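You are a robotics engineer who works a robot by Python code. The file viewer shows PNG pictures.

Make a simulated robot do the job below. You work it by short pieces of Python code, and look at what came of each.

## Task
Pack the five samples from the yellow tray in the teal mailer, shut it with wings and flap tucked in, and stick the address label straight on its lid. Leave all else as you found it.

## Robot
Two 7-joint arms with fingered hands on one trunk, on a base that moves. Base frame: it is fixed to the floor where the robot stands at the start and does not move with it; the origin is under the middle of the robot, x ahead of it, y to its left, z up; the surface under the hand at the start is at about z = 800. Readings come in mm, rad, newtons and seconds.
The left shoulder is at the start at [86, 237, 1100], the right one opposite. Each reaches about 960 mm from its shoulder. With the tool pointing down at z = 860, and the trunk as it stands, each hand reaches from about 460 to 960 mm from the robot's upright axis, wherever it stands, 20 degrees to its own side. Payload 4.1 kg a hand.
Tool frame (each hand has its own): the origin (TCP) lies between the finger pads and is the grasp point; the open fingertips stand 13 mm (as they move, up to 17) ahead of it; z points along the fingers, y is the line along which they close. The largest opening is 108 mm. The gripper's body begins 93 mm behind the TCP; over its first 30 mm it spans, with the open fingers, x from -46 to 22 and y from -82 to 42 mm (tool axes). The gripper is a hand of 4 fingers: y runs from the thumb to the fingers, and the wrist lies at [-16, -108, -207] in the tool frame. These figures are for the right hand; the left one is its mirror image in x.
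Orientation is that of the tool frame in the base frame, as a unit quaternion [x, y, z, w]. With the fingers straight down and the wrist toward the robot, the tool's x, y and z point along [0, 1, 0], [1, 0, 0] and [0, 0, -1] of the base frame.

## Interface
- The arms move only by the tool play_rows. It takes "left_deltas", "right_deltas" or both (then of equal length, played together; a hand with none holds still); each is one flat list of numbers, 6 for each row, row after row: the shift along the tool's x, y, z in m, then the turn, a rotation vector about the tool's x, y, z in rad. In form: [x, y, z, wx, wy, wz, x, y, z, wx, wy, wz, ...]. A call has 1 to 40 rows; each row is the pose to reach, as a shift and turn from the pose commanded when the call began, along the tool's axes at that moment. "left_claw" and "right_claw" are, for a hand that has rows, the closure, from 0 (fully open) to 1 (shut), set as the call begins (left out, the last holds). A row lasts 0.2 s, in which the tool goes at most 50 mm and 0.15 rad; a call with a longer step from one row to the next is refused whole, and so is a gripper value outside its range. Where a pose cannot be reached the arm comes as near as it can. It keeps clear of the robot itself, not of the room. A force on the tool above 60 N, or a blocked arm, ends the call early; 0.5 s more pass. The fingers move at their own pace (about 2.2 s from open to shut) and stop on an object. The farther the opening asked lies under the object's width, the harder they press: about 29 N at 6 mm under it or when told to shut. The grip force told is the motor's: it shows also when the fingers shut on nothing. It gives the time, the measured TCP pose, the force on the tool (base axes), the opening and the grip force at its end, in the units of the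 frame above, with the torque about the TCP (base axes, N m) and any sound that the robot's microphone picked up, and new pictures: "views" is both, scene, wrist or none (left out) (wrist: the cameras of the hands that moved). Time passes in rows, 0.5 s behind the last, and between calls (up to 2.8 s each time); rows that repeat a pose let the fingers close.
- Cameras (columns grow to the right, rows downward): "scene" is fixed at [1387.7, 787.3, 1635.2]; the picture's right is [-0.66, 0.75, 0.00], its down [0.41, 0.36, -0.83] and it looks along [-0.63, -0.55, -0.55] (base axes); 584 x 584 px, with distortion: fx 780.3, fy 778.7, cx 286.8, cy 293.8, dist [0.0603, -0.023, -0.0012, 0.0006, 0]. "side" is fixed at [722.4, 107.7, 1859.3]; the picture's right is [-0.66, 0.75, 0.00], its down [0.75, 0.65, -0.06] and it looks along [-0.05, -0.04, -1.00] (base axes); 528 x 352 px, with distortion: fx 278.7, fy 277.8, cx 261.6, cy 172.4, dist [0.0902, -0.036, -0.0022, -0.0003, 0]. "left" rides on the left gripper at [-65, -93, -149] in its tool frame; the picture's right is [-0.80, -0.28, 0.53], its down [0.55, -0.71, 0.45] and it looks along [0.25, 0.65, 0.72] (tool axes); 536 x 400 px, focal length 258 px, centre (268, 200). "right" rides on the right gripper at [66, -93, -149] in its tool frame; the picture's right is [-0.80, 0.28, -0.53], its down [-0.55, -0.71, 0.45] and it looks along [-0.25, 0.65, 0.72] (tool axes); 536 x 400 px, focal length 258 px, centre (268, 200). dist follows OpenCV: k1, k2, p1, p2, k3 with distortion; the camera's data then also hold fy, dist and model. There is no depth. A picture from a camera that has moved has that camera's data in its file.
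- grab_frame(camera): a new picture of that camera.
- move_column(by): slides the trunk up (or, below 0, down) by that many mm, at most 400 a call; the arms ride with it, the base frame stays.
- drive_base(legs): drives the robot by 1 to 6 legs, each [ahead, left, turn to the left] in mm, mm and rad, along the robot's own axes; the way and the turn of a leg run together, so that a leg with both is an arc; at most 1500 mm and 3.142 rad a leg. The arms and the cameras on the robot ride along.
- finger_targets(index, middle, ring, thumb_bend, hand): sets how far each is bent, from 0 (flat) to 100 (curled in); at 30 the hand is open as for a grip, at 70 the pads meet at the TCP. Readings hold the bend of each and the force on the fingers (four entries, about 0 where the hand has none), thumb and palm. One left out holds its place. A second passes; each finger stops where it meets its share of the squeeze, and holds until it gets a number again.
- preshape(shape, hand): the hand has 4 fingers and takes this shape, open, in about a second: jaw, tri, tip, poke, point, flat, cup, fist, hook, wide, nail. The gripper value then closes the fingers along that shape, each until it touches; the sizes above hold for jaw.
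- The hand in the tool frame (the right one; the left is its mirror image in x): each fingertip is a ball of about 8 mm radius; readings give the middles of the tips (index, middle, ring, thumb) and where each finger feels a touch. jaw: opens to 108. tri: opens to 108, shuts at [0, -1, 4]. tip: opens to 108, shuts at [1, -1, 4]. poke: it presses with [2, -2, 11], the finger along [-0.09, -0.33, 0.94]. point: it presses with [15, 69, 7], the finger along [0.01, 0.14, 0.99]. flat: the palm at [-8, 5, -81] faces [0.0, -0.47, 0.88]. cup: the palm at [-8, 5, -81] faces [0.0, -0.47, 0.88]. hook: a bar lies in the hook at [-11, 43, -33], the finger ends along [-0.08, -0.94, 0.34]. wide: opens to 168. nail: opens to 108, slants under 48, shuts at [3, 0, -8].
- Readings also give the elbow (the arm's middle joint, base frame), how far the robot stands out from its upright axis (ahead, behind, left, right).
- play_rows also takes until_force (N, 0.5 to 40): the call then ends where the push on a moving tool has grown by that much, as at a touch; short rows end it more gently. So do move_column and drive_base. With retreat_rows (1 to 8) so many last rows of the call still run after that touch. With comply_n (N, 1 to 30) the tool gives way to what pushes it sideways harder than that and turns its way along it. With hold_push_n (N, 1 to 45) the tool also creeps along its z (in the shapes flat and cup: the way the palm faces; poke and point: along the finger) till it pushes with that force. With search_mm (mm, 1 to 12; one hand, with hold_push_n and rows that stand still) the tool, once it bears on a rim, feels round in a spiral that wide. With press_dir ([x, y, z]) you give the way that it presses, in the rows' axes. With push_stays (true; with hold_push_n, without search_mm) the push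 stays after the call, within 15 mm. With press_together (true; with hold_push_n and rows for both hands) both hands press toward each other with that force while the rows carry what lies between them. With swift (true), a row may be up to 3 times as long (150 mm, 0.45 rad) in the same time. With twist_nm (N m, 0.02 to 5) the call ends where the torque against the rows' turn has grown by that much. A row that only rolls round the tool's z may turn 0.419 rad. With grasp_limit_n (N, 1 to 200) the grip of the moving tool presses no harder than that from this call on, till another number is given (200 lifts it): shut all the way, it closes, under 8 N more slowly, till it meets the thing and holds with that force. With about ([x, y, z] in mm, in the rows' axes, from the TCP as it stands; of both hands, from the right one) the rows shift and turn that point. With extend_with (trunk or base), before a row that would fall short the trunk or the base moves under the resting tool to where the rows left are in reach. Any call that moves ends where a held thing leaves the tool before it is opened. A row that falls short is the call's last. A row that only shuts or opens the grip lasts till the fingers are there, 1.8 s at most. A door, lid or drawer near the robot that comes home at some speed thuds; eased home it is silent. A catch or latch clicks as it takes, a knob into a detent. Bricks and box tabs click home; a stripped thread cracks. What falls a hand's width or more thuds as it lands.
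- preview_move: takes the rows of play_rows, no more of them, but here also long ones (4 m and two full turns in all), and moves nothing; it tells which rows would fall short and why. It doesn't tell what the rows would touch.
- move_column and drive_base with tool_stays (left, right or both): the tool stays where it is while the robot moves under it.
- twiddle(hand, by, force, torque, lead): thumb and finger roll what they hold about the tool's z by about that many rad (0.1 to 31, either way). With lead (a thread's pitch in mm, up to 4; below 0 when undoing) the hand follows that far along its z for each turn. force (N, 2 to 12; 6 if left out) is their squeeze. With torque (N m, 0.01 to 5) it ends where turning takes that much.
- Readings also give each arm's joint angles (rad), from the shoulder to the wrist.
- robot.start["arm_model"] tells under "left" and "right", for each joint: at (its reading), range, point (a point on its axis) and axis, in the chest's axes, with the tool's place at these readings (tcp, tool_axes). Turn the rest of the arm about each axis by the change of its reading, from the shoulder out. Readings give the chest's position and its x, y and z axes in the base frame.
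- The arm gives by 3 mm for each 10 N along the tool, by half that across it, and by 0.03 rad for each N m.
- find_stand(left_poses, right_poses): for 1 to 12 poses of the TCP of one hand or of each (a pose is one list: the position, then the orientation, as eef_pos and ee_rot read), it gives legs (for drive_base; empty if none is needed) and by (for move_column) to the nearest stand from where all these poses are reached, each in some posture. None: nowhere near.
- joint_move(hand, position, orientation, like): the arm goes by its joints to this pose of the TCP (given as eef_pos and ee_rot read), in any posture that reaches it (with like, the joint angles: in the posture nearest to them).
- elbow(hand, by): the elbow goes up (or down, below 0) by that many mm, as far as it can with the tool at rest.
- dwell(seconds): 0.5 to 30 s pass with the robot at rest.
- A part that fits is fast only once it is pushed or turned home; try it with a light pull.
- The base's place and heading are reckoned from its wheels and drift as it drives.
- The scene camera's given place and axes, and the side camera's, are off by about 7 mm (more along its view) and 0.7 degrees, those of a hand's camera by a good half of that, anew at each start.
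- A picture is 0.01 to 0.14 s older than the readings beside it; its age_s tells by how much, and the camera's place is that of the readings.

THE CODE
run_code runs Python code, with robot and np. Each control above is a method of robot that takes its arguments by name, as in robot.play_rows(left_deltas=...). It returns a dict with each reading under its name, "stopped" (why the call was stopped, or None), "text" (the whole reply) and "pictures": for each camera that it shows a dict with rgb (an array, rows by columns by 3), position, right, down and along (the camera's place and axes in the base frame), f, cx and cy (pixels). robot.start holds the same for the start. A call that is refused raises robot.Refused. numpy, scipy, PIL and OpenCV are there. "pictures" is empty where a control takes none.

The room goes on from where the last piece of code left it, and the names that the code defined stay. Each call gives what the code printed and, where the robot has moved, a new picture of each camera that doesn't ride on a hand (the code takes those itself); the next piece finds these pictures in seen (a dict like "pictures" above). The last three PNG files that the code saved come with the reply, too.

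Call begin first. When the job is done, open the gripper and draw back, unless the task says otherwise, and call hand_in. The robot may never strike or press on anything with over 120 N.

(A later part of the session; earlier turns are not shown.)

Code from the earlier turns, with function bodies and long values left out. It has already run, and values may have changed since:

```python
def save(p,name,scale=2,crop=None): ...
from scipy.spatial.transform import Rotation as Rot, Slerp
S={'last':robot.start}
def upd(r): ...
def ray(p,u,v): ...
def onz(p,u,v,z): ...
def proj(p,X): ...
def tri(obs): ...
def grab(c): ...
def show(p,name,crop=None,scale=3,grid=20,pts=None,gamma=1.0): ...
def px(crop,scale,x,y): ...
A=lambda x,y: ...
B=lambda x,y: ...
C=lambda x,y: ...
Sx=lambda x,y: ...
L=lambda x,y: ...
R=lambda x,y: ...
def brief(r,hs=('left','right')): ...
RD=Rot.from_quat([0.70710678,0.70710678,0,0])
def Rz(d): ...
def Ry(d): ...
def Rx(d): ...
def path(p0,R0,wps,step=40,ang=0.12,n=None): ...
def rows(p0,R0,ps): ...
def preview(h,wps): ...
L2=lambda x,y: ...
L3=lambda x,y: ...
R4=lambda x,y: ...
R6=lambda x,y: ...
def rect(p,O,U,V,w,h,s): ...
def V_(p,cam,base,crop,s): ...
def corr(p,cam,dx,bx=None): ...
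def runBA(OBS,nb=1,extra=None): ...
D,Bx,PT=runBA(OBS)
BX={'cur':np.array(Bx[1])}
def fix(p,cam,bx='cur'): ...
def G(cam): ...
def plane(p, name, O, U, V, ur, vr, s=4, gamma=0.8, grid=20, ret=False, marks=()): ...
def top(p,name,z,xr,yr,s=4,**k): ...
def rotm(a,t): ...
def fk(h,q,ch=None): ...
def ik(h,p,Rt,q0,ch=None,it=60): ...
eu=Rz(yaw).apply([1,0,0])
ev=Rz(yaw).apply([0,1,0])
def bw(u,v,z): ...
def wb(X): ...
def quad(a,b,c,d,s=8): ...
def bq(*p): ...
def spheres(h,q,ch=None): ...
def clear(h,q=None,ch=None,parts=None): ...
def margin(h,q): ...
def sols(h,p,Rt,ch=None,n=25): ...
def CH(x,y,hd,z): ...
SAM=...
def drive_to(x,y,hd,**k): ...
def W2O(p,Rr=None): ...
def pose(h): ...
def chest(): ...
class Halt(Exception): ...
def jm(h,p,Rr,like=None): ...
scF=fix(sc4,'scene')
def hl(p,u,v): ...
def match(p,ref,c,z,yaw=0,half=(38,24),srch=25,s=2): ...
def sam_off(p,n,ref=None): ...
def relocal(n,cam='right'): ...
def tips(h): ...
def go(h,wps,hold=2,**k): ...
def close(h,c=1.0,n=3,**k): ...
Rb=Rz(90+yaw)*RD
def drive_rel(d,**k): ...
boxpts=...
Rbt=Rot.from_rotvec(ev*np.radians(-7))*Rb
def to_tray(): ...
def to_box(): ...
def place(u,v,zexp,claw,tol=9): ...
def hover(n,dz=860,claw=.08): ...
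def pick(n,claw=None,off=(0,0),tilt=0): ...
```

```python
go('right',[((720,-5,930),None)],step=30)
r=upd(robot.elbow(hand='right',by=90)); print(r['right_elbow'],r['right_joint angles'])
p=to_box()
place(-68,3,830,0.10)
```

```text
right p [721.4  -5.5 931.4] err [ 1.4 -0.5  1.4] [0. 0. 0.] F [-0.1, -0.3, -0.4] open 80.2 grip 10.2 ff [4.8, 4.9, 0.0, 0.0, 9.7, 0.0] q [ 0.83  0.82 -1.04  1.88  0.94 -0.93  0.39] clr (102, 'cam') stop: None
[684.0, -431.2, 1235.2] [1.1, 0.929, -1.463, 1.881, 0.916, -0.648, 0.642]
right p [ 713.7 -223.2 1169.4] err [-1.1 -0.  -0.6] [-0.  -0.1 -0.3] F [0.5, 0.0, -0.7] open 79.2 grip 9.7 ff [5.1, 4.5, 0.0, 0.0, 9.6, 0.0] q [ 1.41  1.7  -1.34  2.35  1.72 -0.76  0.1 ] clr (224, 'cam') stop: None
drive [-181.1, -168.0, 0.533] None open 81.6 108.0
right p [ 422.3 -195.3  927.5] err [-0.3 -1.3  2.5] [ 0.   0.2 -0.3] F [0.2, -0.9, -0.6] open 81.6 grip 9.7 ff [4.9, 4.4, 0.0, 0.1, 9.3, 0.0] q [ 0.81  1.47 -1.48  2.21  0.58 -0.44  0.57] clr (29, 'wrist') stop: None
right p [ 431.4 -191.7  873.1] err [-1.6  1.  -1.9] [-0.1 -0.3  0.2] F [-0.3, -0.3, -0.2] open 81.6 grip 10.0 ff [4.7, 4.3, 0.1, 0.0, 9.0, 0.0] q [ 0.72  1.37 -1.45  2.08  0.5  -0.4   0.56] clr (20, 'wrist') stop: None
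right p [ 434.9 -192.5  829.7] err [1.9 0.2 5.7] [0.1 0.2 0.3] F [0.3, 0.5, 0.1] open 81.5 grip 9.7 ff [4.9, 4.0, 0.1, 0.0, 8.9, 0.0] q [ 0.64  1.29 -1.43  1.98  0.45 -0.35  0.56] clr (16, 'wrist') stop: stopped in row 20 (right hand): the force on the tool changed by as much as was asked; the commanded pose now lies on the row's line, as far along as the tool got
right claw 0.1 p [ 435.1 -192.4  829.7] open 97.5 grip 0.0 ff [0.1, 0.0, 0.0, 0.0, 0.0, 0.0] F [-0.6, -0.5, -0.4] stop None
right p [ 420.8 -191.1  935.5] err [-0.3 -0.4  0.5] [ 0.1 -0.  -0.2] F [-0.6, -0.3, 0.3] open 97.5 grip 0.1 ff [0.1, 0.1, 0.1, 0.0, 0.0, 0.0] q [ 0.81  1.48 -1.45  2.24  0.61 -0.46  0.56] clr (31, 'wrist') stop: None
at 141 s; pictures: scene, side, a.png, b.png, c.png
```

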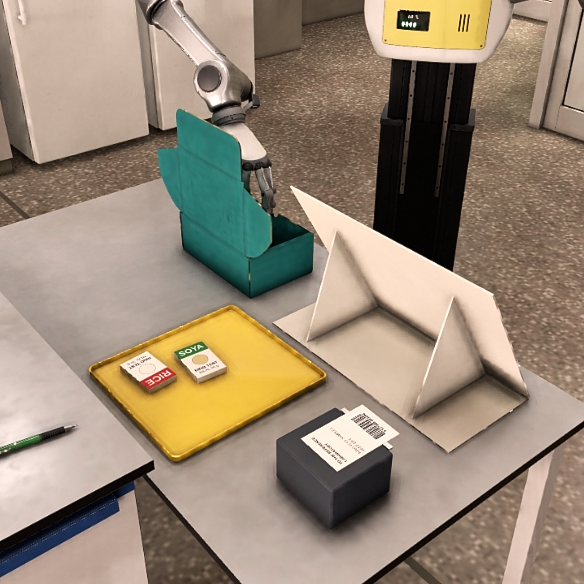

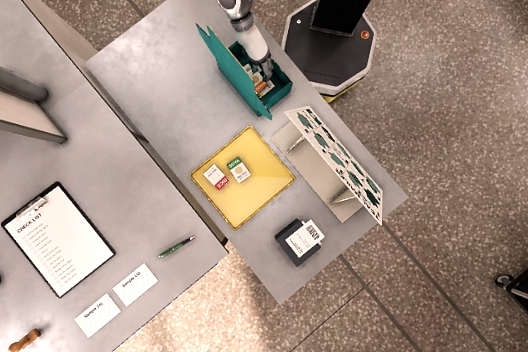

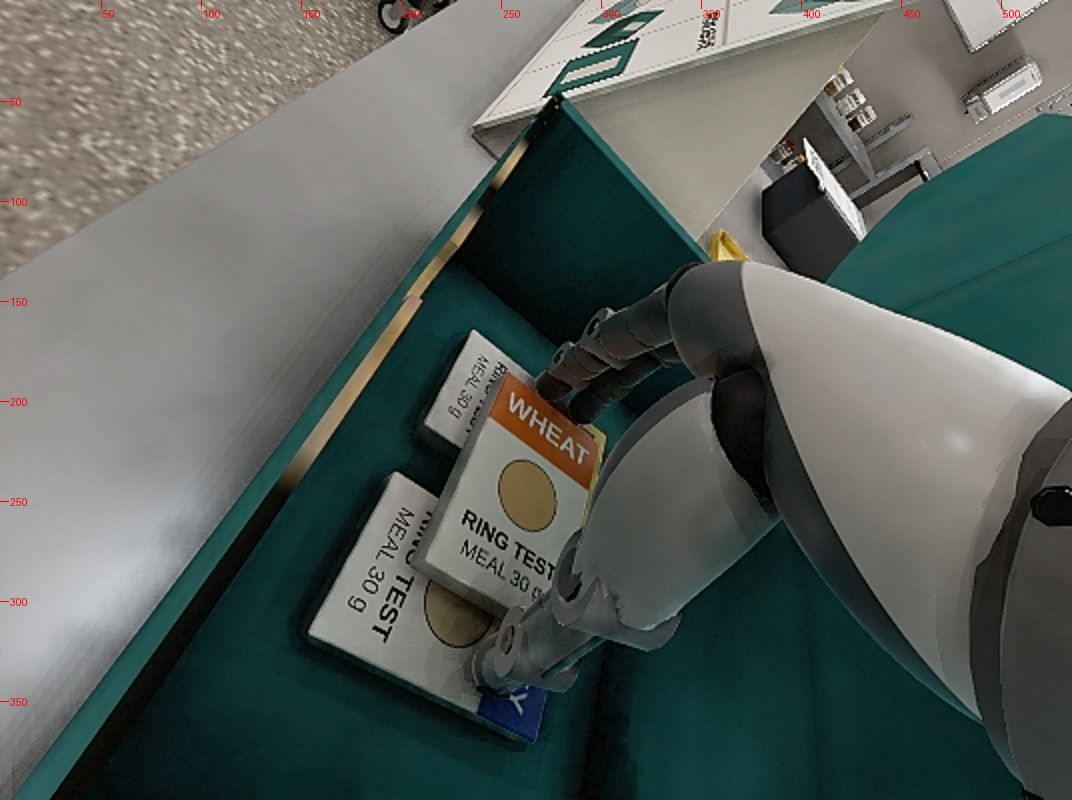

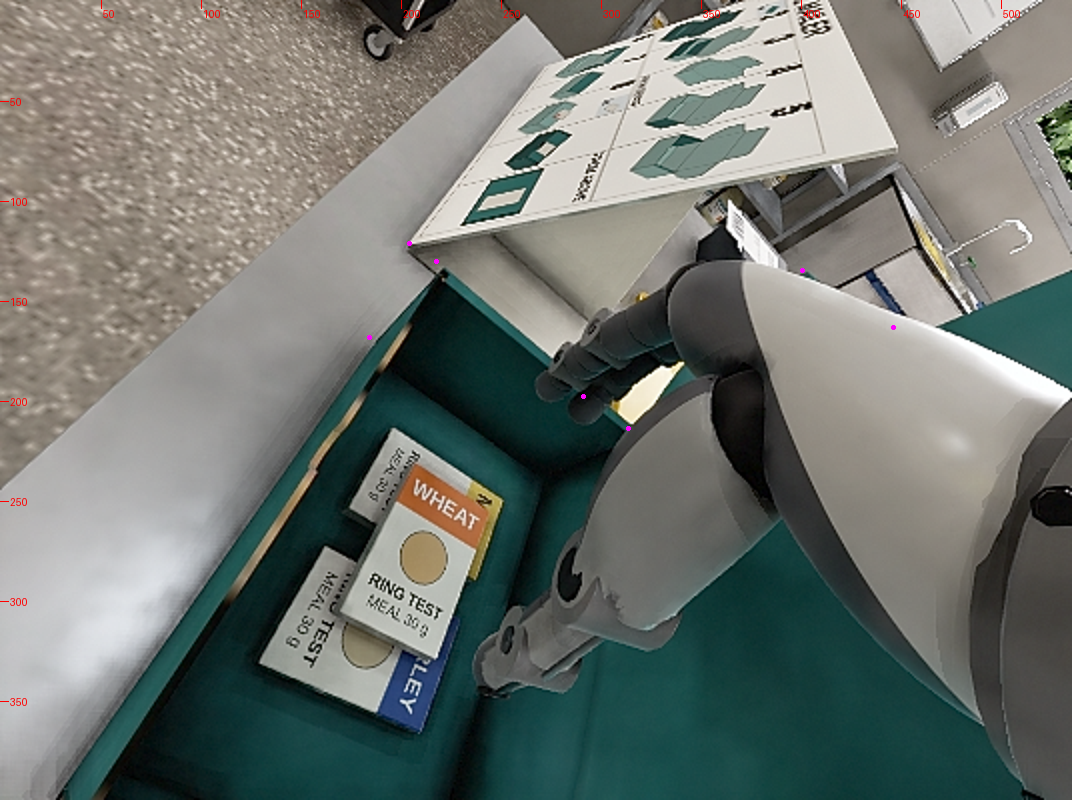

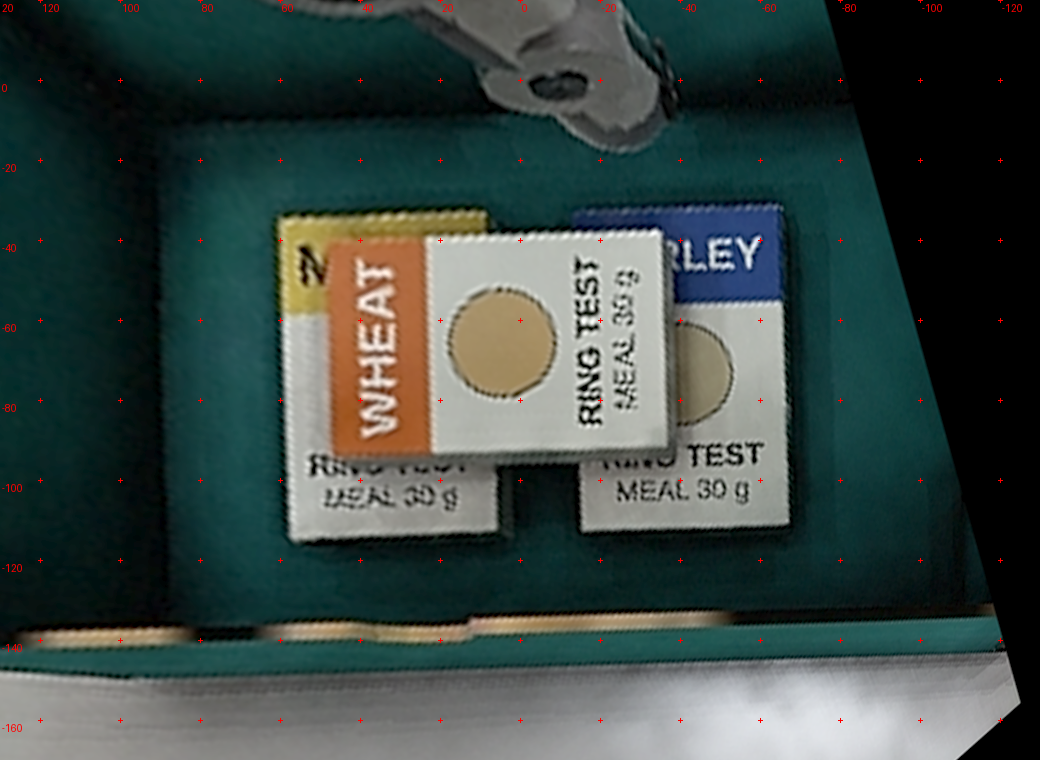

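```python
def rigid_update(Pw,Pm):
    # Pm: where landmarks appear in the current world estimate, Pw: true
    Pw=np.array(Pw)[:,:2];Pm=np.array(Pm)[:,:2];cw=Pw.mean(0);cm=Pm.mean(0)
    a_=Pm-cm;b_=Pw-cw; th=np.arctan2((a_[:,0]*b_[:,1]-a_[:,1]*b_[:,0]).sum(),(a_*b_).sum())
    Q=np.array([[np.cos(th),-np.sin(th)],[np.sin(th),np.cos(th)]]);t=cw-Q@cm
    b0=BX['cur'];BX['cur']=np.r_[Q@b0[:2]+t,b0[2]+th]
    print('rigid: dth',round(np.degrees(th),2),'shift',(cw-cm).round(1),'res',((Q@Pm.T).T+t-Pw).round(1).tolist(),BX['cur'])
labC=np.mean([PT['lab%d'%i] for i in (1,2,3,4)],0)
def reloc_all(names,label=True):
    p=G('right');Pw=[];Pm=[]
    for n in names:
        d,s=sam_off(p,n);print(n,d,round(s,2))
        if s>.8: Pw.append(SAM[n][:2]);Pm.append(np.array(SAM[n][:2])+d)
    if label:
        d,s=match(p,scF,labC,875.3,-10,(62,44));print('label',d,round(s,2))
        if s>.7: Pw.append(labC[:2]);Pm.append(labC[:2]+d)
    if len(Pw)>1: rigid_update(Pw,Pm)
to_tray()
reloc_all(['soya','rice'])
hover('soya')
```

```text
drive [111.3, -221.2, 0.537] None open 97.5 108.0
[ 207.9    18.57 1167.9 ]
right p [ 744.1  -21.7 1040.6] err [-0.9 -1.7  0.6] [-0.1  0.2  0.2] F [-0.4, -0.3, 0.6] open 97.5 grip 0.1 ff [0.0, 0.0, 0.0, 0.0, 0.0, 0.0] q [ 1.29  1.06 -1.43  1.98  1.12 -0.74  0.59] clr (134, 'cam') stop: None
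soya [0.14 6.67] 0.94
rice [-0.37  9.05] 0.93
label [-11.21   5.53] 0.9
rigid: dth -1.76 shift [ 3.8 -7.1] res [[0.9, 0.5], [-0.9, 0.6], [-0.1, -1.2]] [ 6.04 -0.19 -0.03]
offset soya [0.12 0.48] 0.96
right p [738.6  -8.6 960.2] err [-1.1  1.9  0.2] [ 0.1 -0.2 -0.4] F [1.4, 0.2, 0.8] open 99.4 grip 0.0 ff [0.0, 0.0, 0.0, 0.1, 0.0, 0.0] q [ 1.18  0.94 -1.48  1.88  0.94 -0.68  0.64] clr (108, 'cam') stop: None
right p [725.3  -9.9 860.2] err [0.6 0.6 0.2] [-0.  -0.3  0. ] F [0.4, 0.2, 0.2] open 99.5 grip 0.0 ff [0.1, 0.0, 0.0, 0.1, 0.0, 0.0] q [ 1.    0.83 -1.48  1.75  0.76 -0.6   0.64] clr (89, 'cam') stop: None
(array([0.37, 1.45]), 0.9431021213531494)
at 151 s; pictures: scene, side, a.png
```

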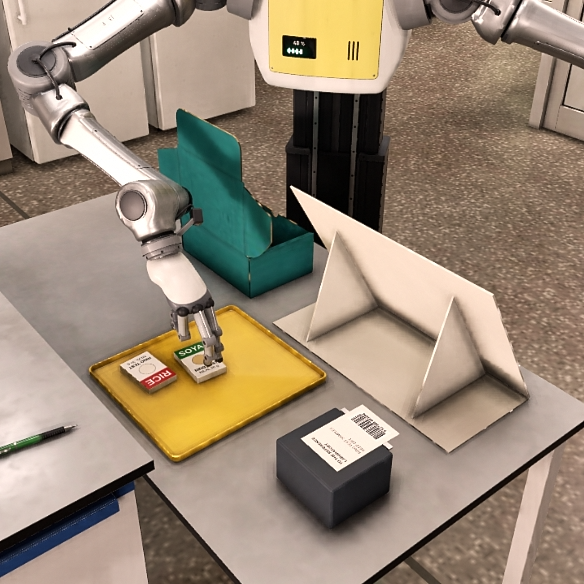

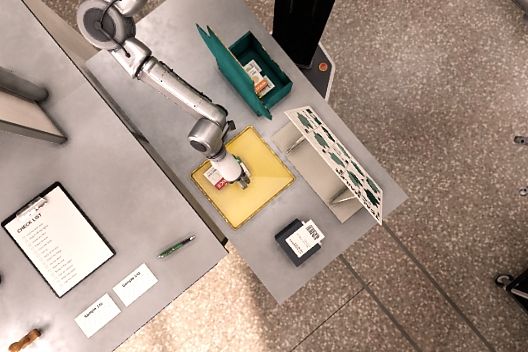

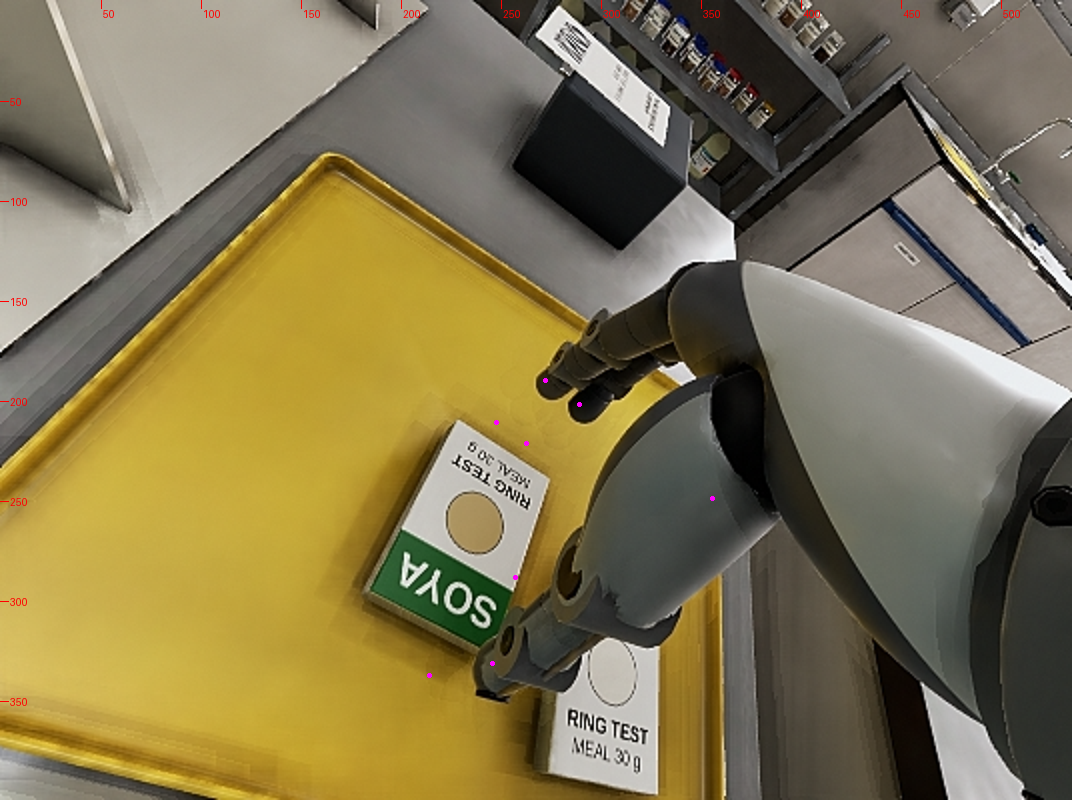

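```python
def base_world():
    x0,y0,h0=S['last']['robot x, y, heading'];b=BX['cur']
    return Rz(np.degrees(b[2])).apply([x0,y0,0])+[b[0],b[1],0], np.degrees(h0+b[2])
def drive_rel(d,**k):
    _,h0=base_world()
    d=Rz(-h0).apply(d)
    r=upd(robot.drive_base(legs=[[float(d[0]),float(d[1]),0.]],**k)); print('drive',base_world(),r['stopped'],'open',r['right_opening'],r['left_opening'])
    if r['stopped']: raise Halt(r['stopped'])
    return r
def to_tray():
    go('right',[(bw(-90,20,1000),Rbt),(bw(-90,20,1170),Rb)],step=40,quiet=True)
    assert pose('right')[0][2]>1160
    drive_rel(np.array([123,-233,0])-base_world()[0])
    go('right',[((745,-20,1040),Rz(76)*RD)],step=40)
pick('soya',off=(0,1))
p=to_box()
plane(p,'c.png',bw(0,0,887),ev,eu,(150,-130),(20,-180),4,gamma=.7)
```

```text
right p [726.3  -7.5 830.3] err [1.6 2.  0.3] [0.1 0.1 0. ] F [-0.2, 0.3, 0.1] open 99.5 grip 0.0 ff [0.0, 0.1, 0.0, 0.0, 0.0, 0.1] q [ 0.98  0.79 -1.51  1.67  0.73 -0.55  0.64] clr (89, 'cam') stop: None
right p [725.8  -9.  817.9] err [1.1 0.5 7.9] [0.2 0.1 0. ] F [0.0, 0.1, -0.2] open 99.5 grip 0.1 ff [0.0, 0.1, 0.0, 0.0, 0.1, 0.0] q [ 0.95  0.78 -1.51  1.65  0.71 -0.53  0.64] clr (90, 'cam') stop: stopped in row 9 (right hand): the force on the tool changed by as much as was asked; the commanded pose now lies on the row's line, as far along as the tool got
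right claw 1.0 p [723.2 -10.2 816.4] open 83.7 grip 10.3 ff [4.4, 4.7, 0.0, 0.0, 9.2, 0.0] F [-0.1, -0.6, -0.6] stop None
right p [732.9  -9.2 862.9] err [-0.3  1.   1.5] [0. 0. 0.] F [-0.4, 0.7, -0.2] open 80.3 grip 9.9 ff [4.7, 4.7, 0.0, 0.1, 9.3, 0.1] q [ 1.03  0.84 -1.5   1.72  0.8  -0.57  0.62] clr (99, 'cam') stop: None
right p [ 716.6 -222.3 1170.3] err [1.8 0.8 0.3] [-0.2  0.3 -0.1] F [0.1, -0.2, -0.5] open 80.0 grip 9.7 ff [4.9, 4.4, 0.1, 0.0, 9.0, 0.0] q [ 1.46  1.66 -1.36  2.29  1.76 -0.78  0.05] clr (228, 'cam') stop: None
drive (array([-182.24, -178.78,    0.  ]), np.float64(28.778875959838953)) None open 80.2 108.0
right p [ 424.8 -196.5  925.8] err [ 2.2 -2.5  0.8] [-0.1 -0.  -0.1] F [-1.1, -0.2, -0.5] open 81.2 grip 10.1 ff [4.3, 4.4, 0.0, 0.1, 8.6, 0.1] q [ 0.86  1.45 -1.51  2.18  0.64 -0.41  0.5 ] clr (26, 'wrist') stop: None
at 168 s; pictures: scene, side, a.png, b.png, c.png
```

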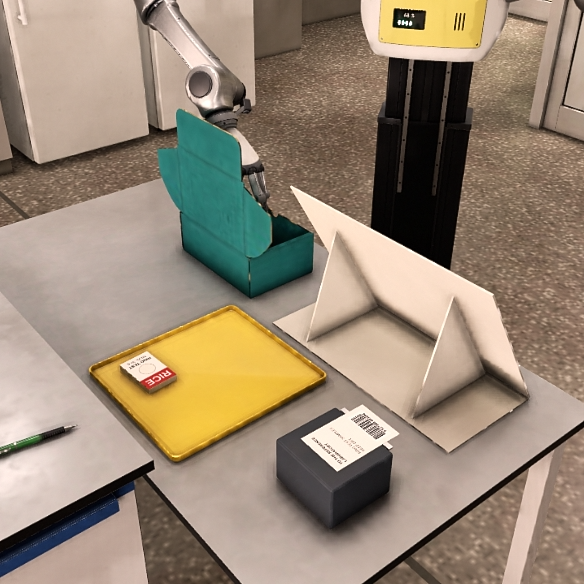

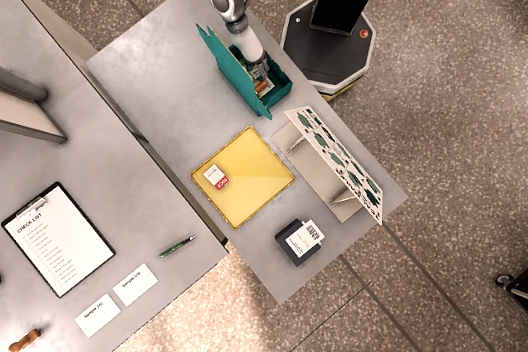

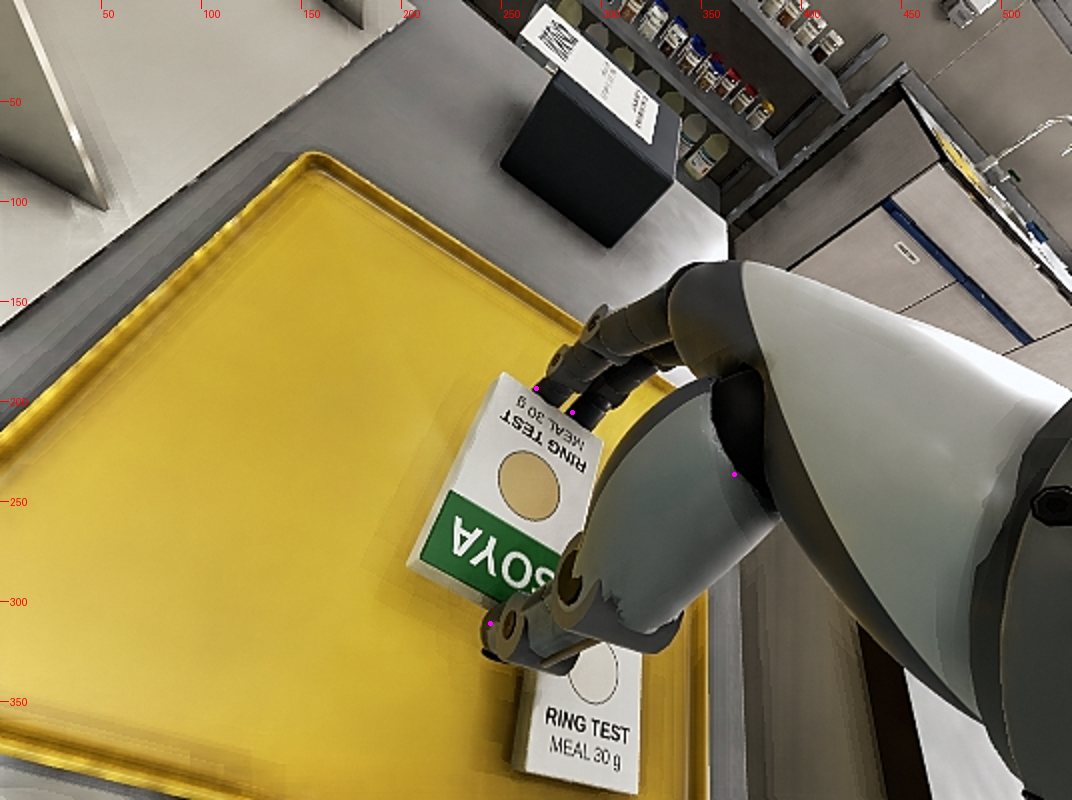

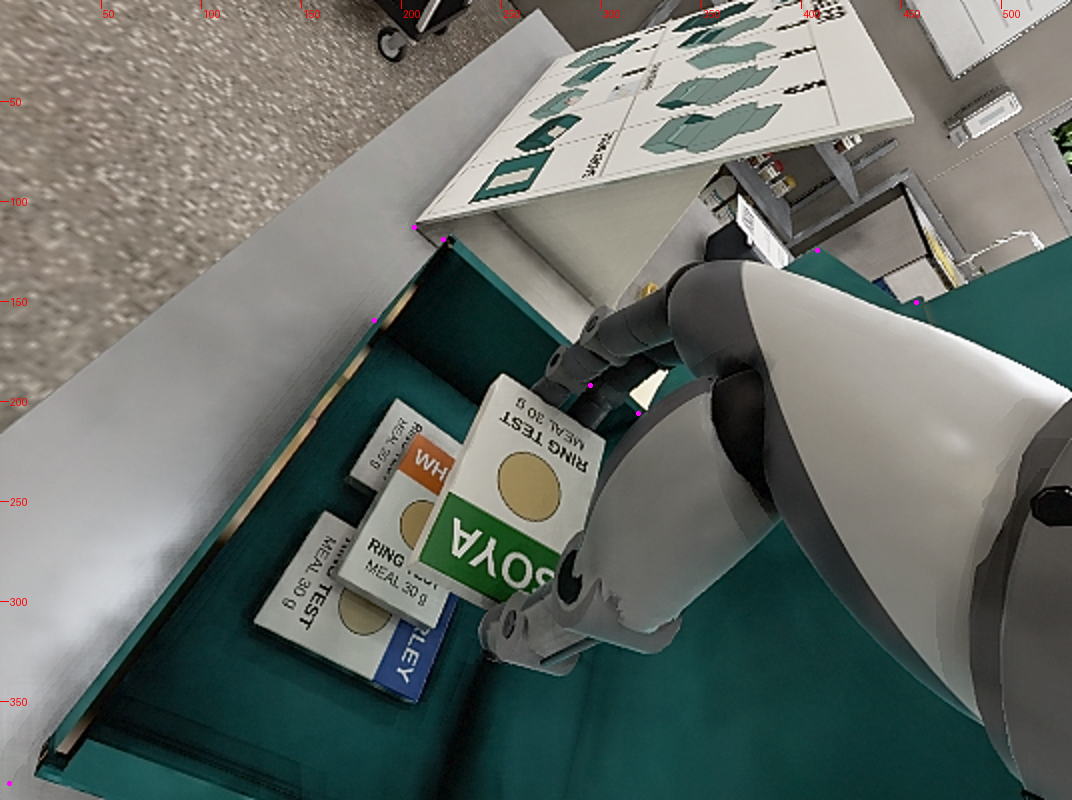

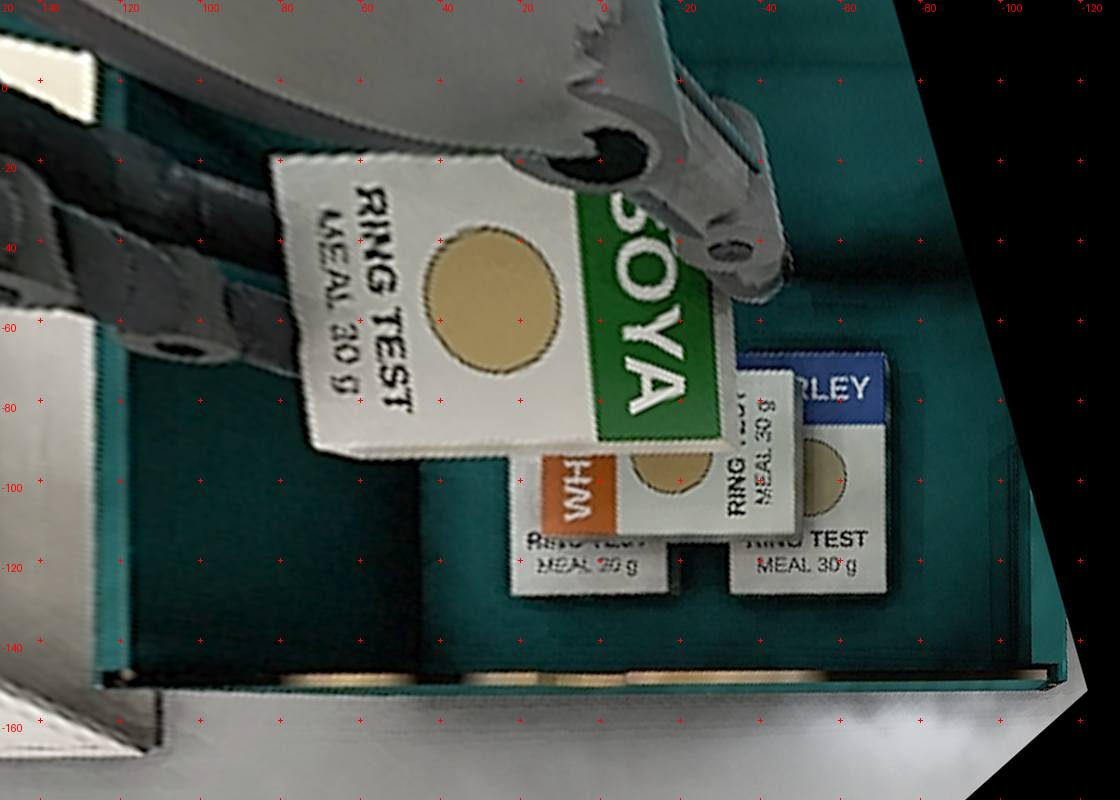

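```python
place(-69,8,842,0.10)
```

```text
right p [ 431.7 -186.8  887.4] err [-1.1  0.8  0.4] [-0.1 -0.  -0.1] F [-0.3, 0.1, -0.8] open 80.1 grip 9.9 ff [4.1, 4.1, 0.1, 0.0, 8.2, 0.1] q [ 0.8   1.37 -1.49  2.09  0.59 -0.4   0.51] clr (21, 'wrist') stop: None
right p [ 432.9 -186.3  840.1] err [0.1 1.3 4.1] [-0.1  0.1 -0.1] F [0.6, 0.2, 0.0] open 80.9 grip 10.1 ff [4.4, 4.1, 0.0, 0.0, 8.5, 0.1] q [ 0.7   1.28 -1.46  1.98  0.51 -0.36  0.52] clr (20, 'wrist') stop: stopped in row 21 (right hand): the force on the tool changed by as much as was asked; the commanded pose now lies on the row's line, as far along as the tool got
right claw 0.1 p [ 432.9 -186.4  840.3] open 95.9 grip 0.0 ff [0.1, 0.1, 0.0, 0.0, 0.0, 0.0] F [0.8, 0.3, -0.4] stop None
right p [ 421.3 -184.3  936.6] err [-0.7  1.5  1.6] [ 0.  -0.   0.3] F [-0.6, 0.1, -0.3] open 95.8 grip 0.0 ff [0.0, 0.1, 0.1, 0.0, 0.1, 0.1] q [ 0.87  1.45 -1.48  2.21  0.67 -0.45  0.49] clr (32, 'wrist') stop: None
at 177 s; pictures: scene, side, a.png, b.png, c.png
```

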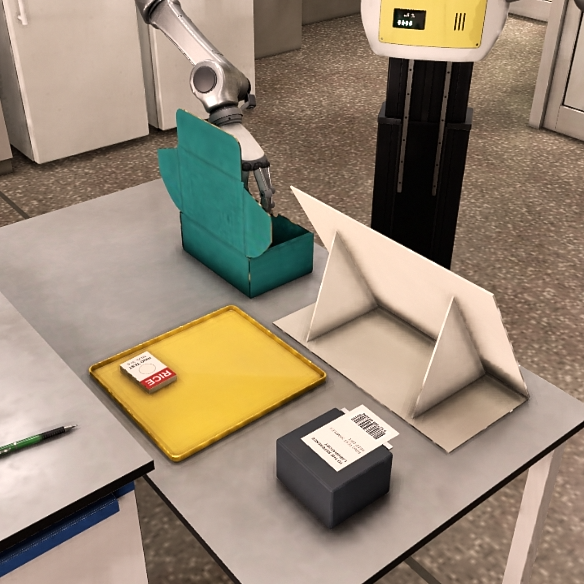

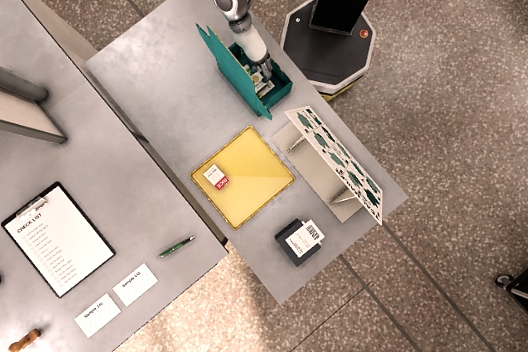

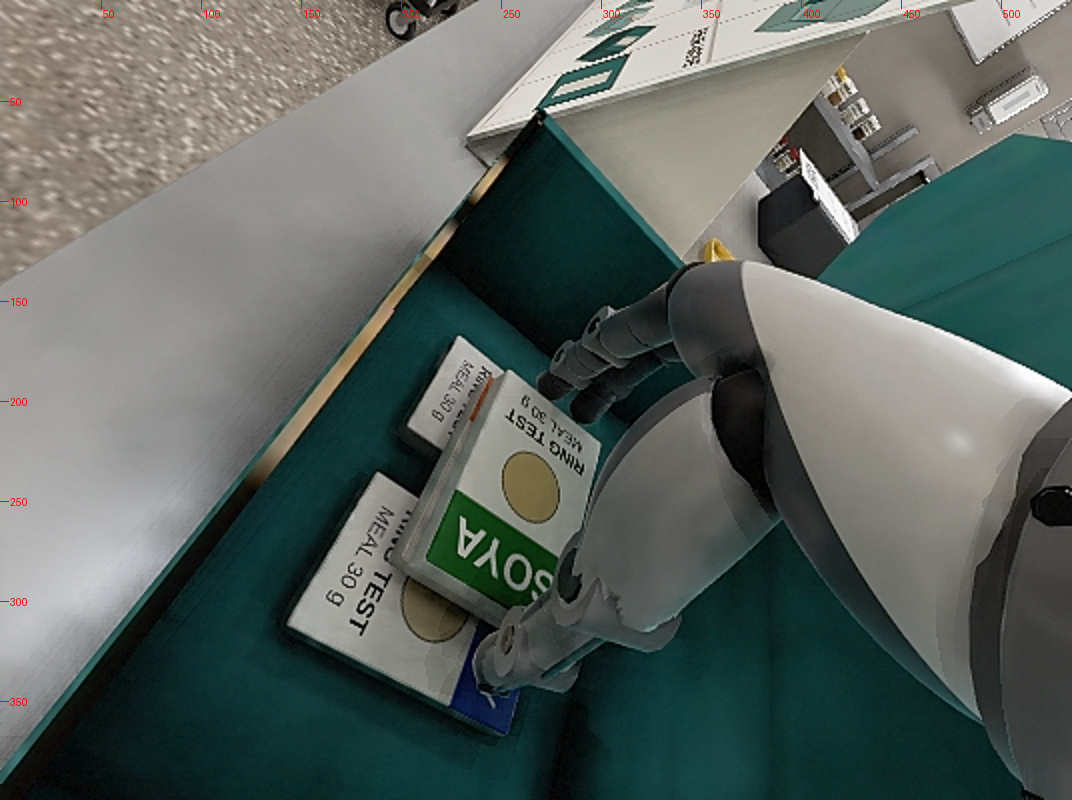

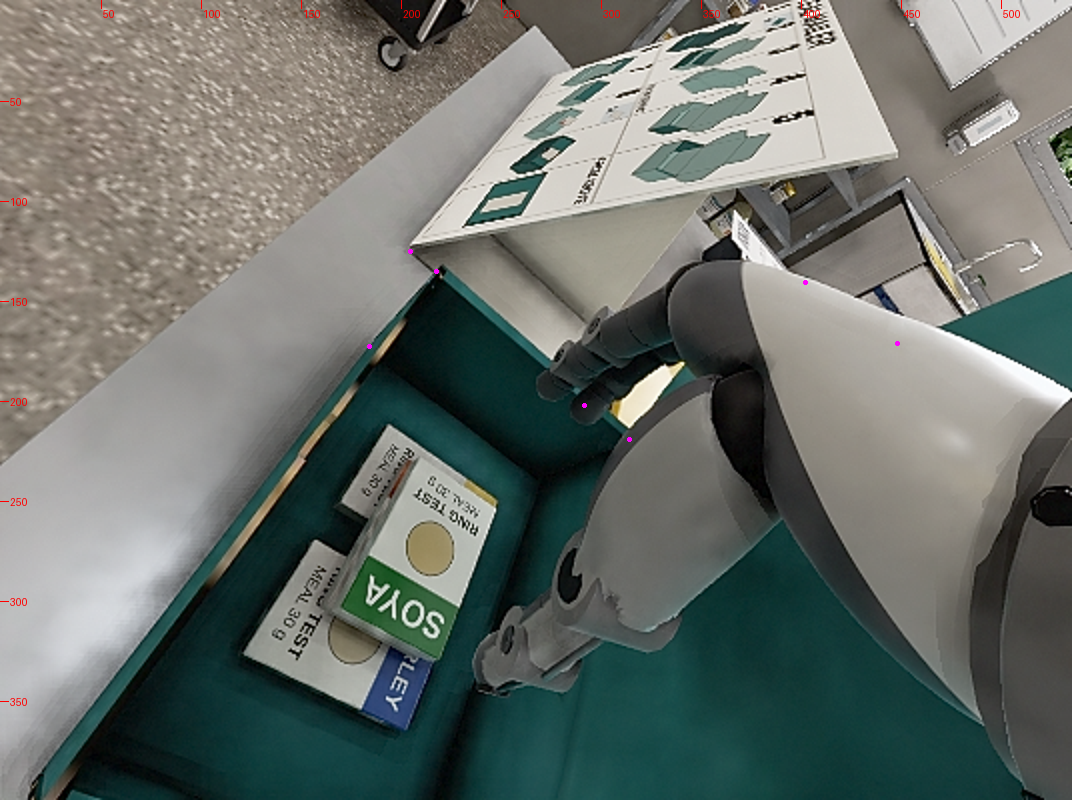

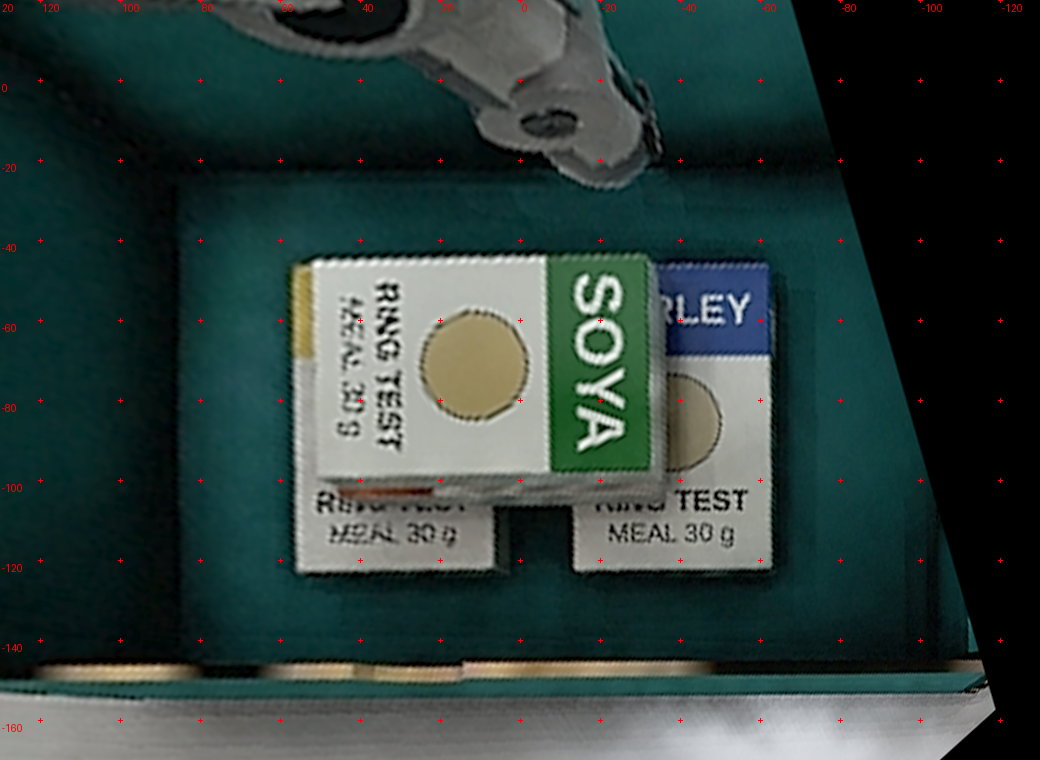

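```python
to_tray()
reloc_all(['rice'])
hover('rice',claw=.11)
```

```text
drive (array([ 120.22, -230.39,    0.  ]), np.float64(28.836171739352032)) None open 95.8 108.0
right p [ 746.8  -19.9 1041.1] err [1.8 0.1 1.1] [-0.1  0.2  0.2] F [1.0, 0.6, 0.0] open 95.8 grip 0.0 ff [0.1, 0.1, 0.1, 0.1, 0.1, 0.0] q [ 1.3   1.04 -1.46  1.98  1.11 -0.73  0.59] clr (136, 'cam') stop: None
rice [-0.08  6.02] 0.97
label [-1.42  6.34] 0.94
rigid: dth -0.19 shift [ 0.8 -6.2] res [[0.0, -0.2], [-0.0, 0.2]] [ 6.19 -4.29 -0.03]
offset rice [ 0. -0.] 0.96
right p [813.8 -52.5 960.2] err [-1.2  1.8  0.2] [ 0.1  0.2 -0.5] F [-0.3, 1.2, 0.5] open 95.6 grip 0.1 ff [0.0, 0.1, 0.0, 0.1, 0.0, 0.0] q [ 1.24  0.98 -1.5   1.68  1.51 -0.56 -0.05] clr (174, 'upper') stop: None
right p [802.4 -56.2 861.4] err [ 2.4 -1.9  1.4] [-0.3 -0.4  0.1] F [0.7, 0.3, -0.1] open 95.5 grip 0.0 ff [0.1, 0.0, 0.0, 0.0, 0.0, 0.1] q [ 1.12  0.88 -1.57  1.57  1.38 -0.43 -0.05] clr (146, 'upper') stop: None
(array([1.07, 0.93]), 0.9366005659103394)
at 188 s; pictures: scene, side, a.png
```

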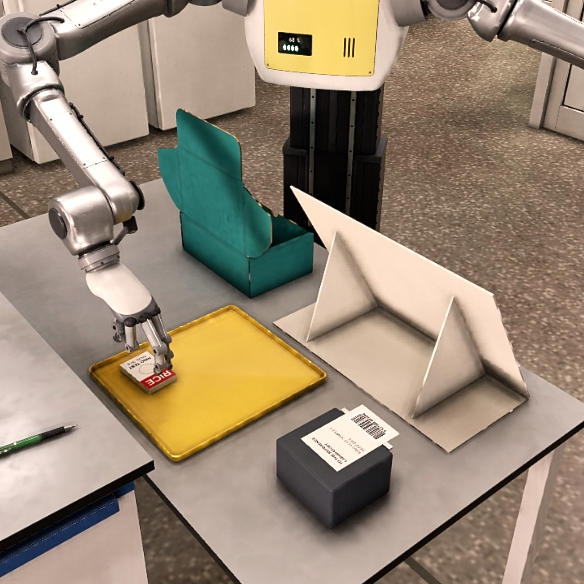

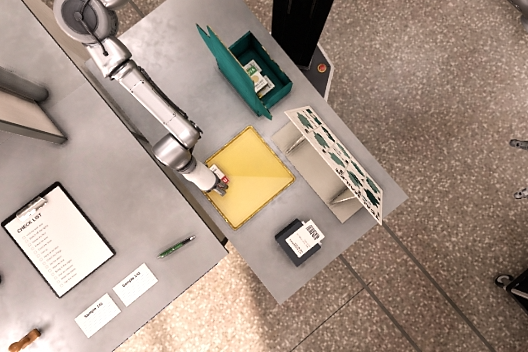

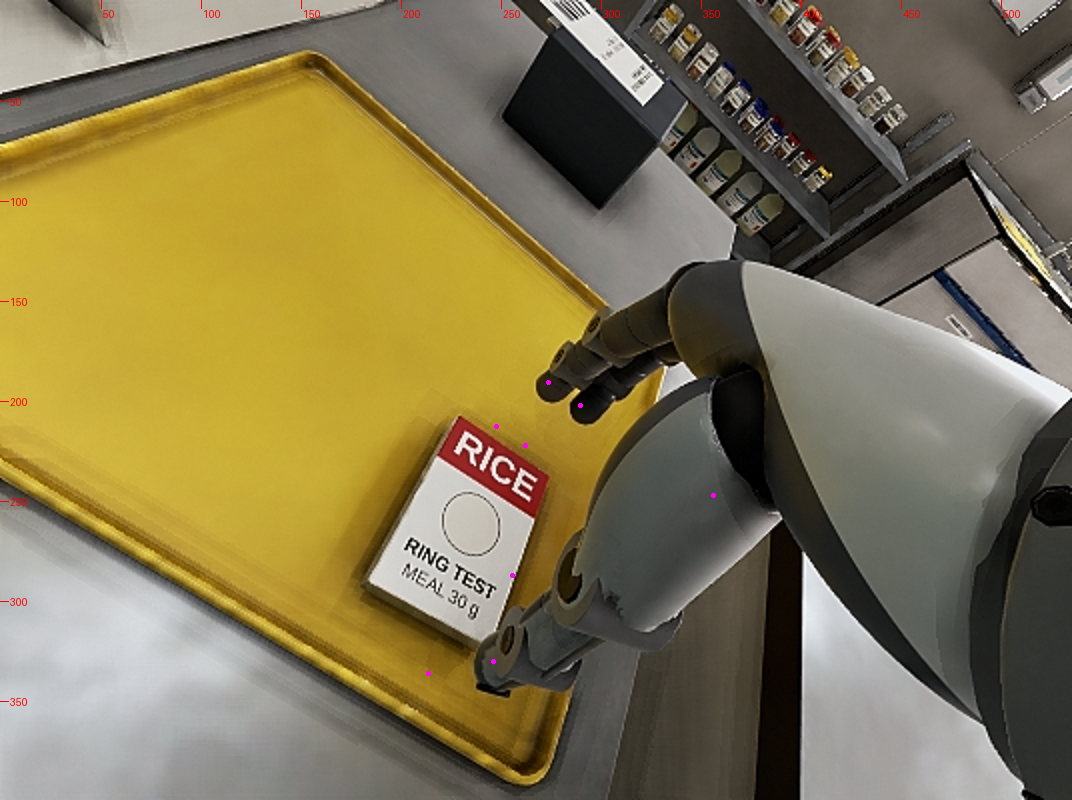

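```python
pick('rice',off=(1,2.5))
p=to_box()
plane(p,'c.png',bw(0,0,838),ev,eu,(150,-130),(20,-180),4,gamma=.7)
```

```text
right p [799.8 -50.6 826.9] err [-1.2  1.2 -3.1] [ 0.2 -0.1  0.2] F [0.2, 0.3, 0.1] open 95.5 grip 0.1 ff [0.0, 0.1, 0.0, 0.1, 0.0, 0.1] q [ 1.08  0.82 -1.57  1.49  1.4  -0.4  -0.1 ] clr (132, 'upper') stop: None
right p [803.1 -52.6 817. ] err [ 2.1 -0.8  7. ] [ 0.2 -0.1  0.2] F [0.3, -0.3, 1.0] open 95.2 grip 0.0 ff [0.1, 0.3, 0.0, 0.0, 0.1, 0.1] q [ 1.07  0.81 -1.57  1.46  1.43 -0.39 -0.14] clr (128, 'upper') stop: stopped in row 8 (right hand): the force on the tool changed by as much as was asked; the commanded pose now lies on the row's line, as far along as the tool got
right claw 1.0 p [802.6 -52.5 817.3] open 81.9 grip 10.3 ff [4.5, 5.0, 0.1, 0.1, 9.2, 0.0] F [-0.6, 0.1, 0.6] stop None
right p [810.7 -51.8 862. ] err [-1.9  0.7 -0.3] [0. 0. 0.] F [-0.6, 0.0, 0.1] open 81.1 grip 9.8 ff [5.1, 4.7, 0.0, 0.0, 9.8, 0.0] q [ 1.12  0.86 -1.54  1.52  1.46 -0.45 -0.13] clr (142, 'upper') stop: None
right p [ 716.6 -221.8 1171. ] err [1.8 1.3 1. ] [-0.4  0.2 -0. ] F [-0.5, 0.0, 0.0] open 81.8 grip 10.0 ff [4.8, 4.8, 0.0, 0.1, 9.7, 0.0] q [ 1.44  1.64 -1.37  2.33  1.71 -0.76  0.1 ] clr (228, 'cam') stop: None
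drive (array([-174.87, -182.23,    0.  ]), np.float64(28.817076085860688)) None open 81.7 108.0
right p [ 422.  -194.7  927.2] err [-0.6 -0.7  2.2] [ 0.  -0.   0.1] F [-0.1, 0.4, -1.1] open 81.7 grip 9.9 ff [4.8, 4.8, 0.0, 0.1, 9.6, 0.0] q [ 0.88  1.45 -1.53  2.21  0.6  -0.44  0.56] clr (30, 'wrist') stop: None
at 205 s; pictures: scene, side, a.png, b.png, c.png
```

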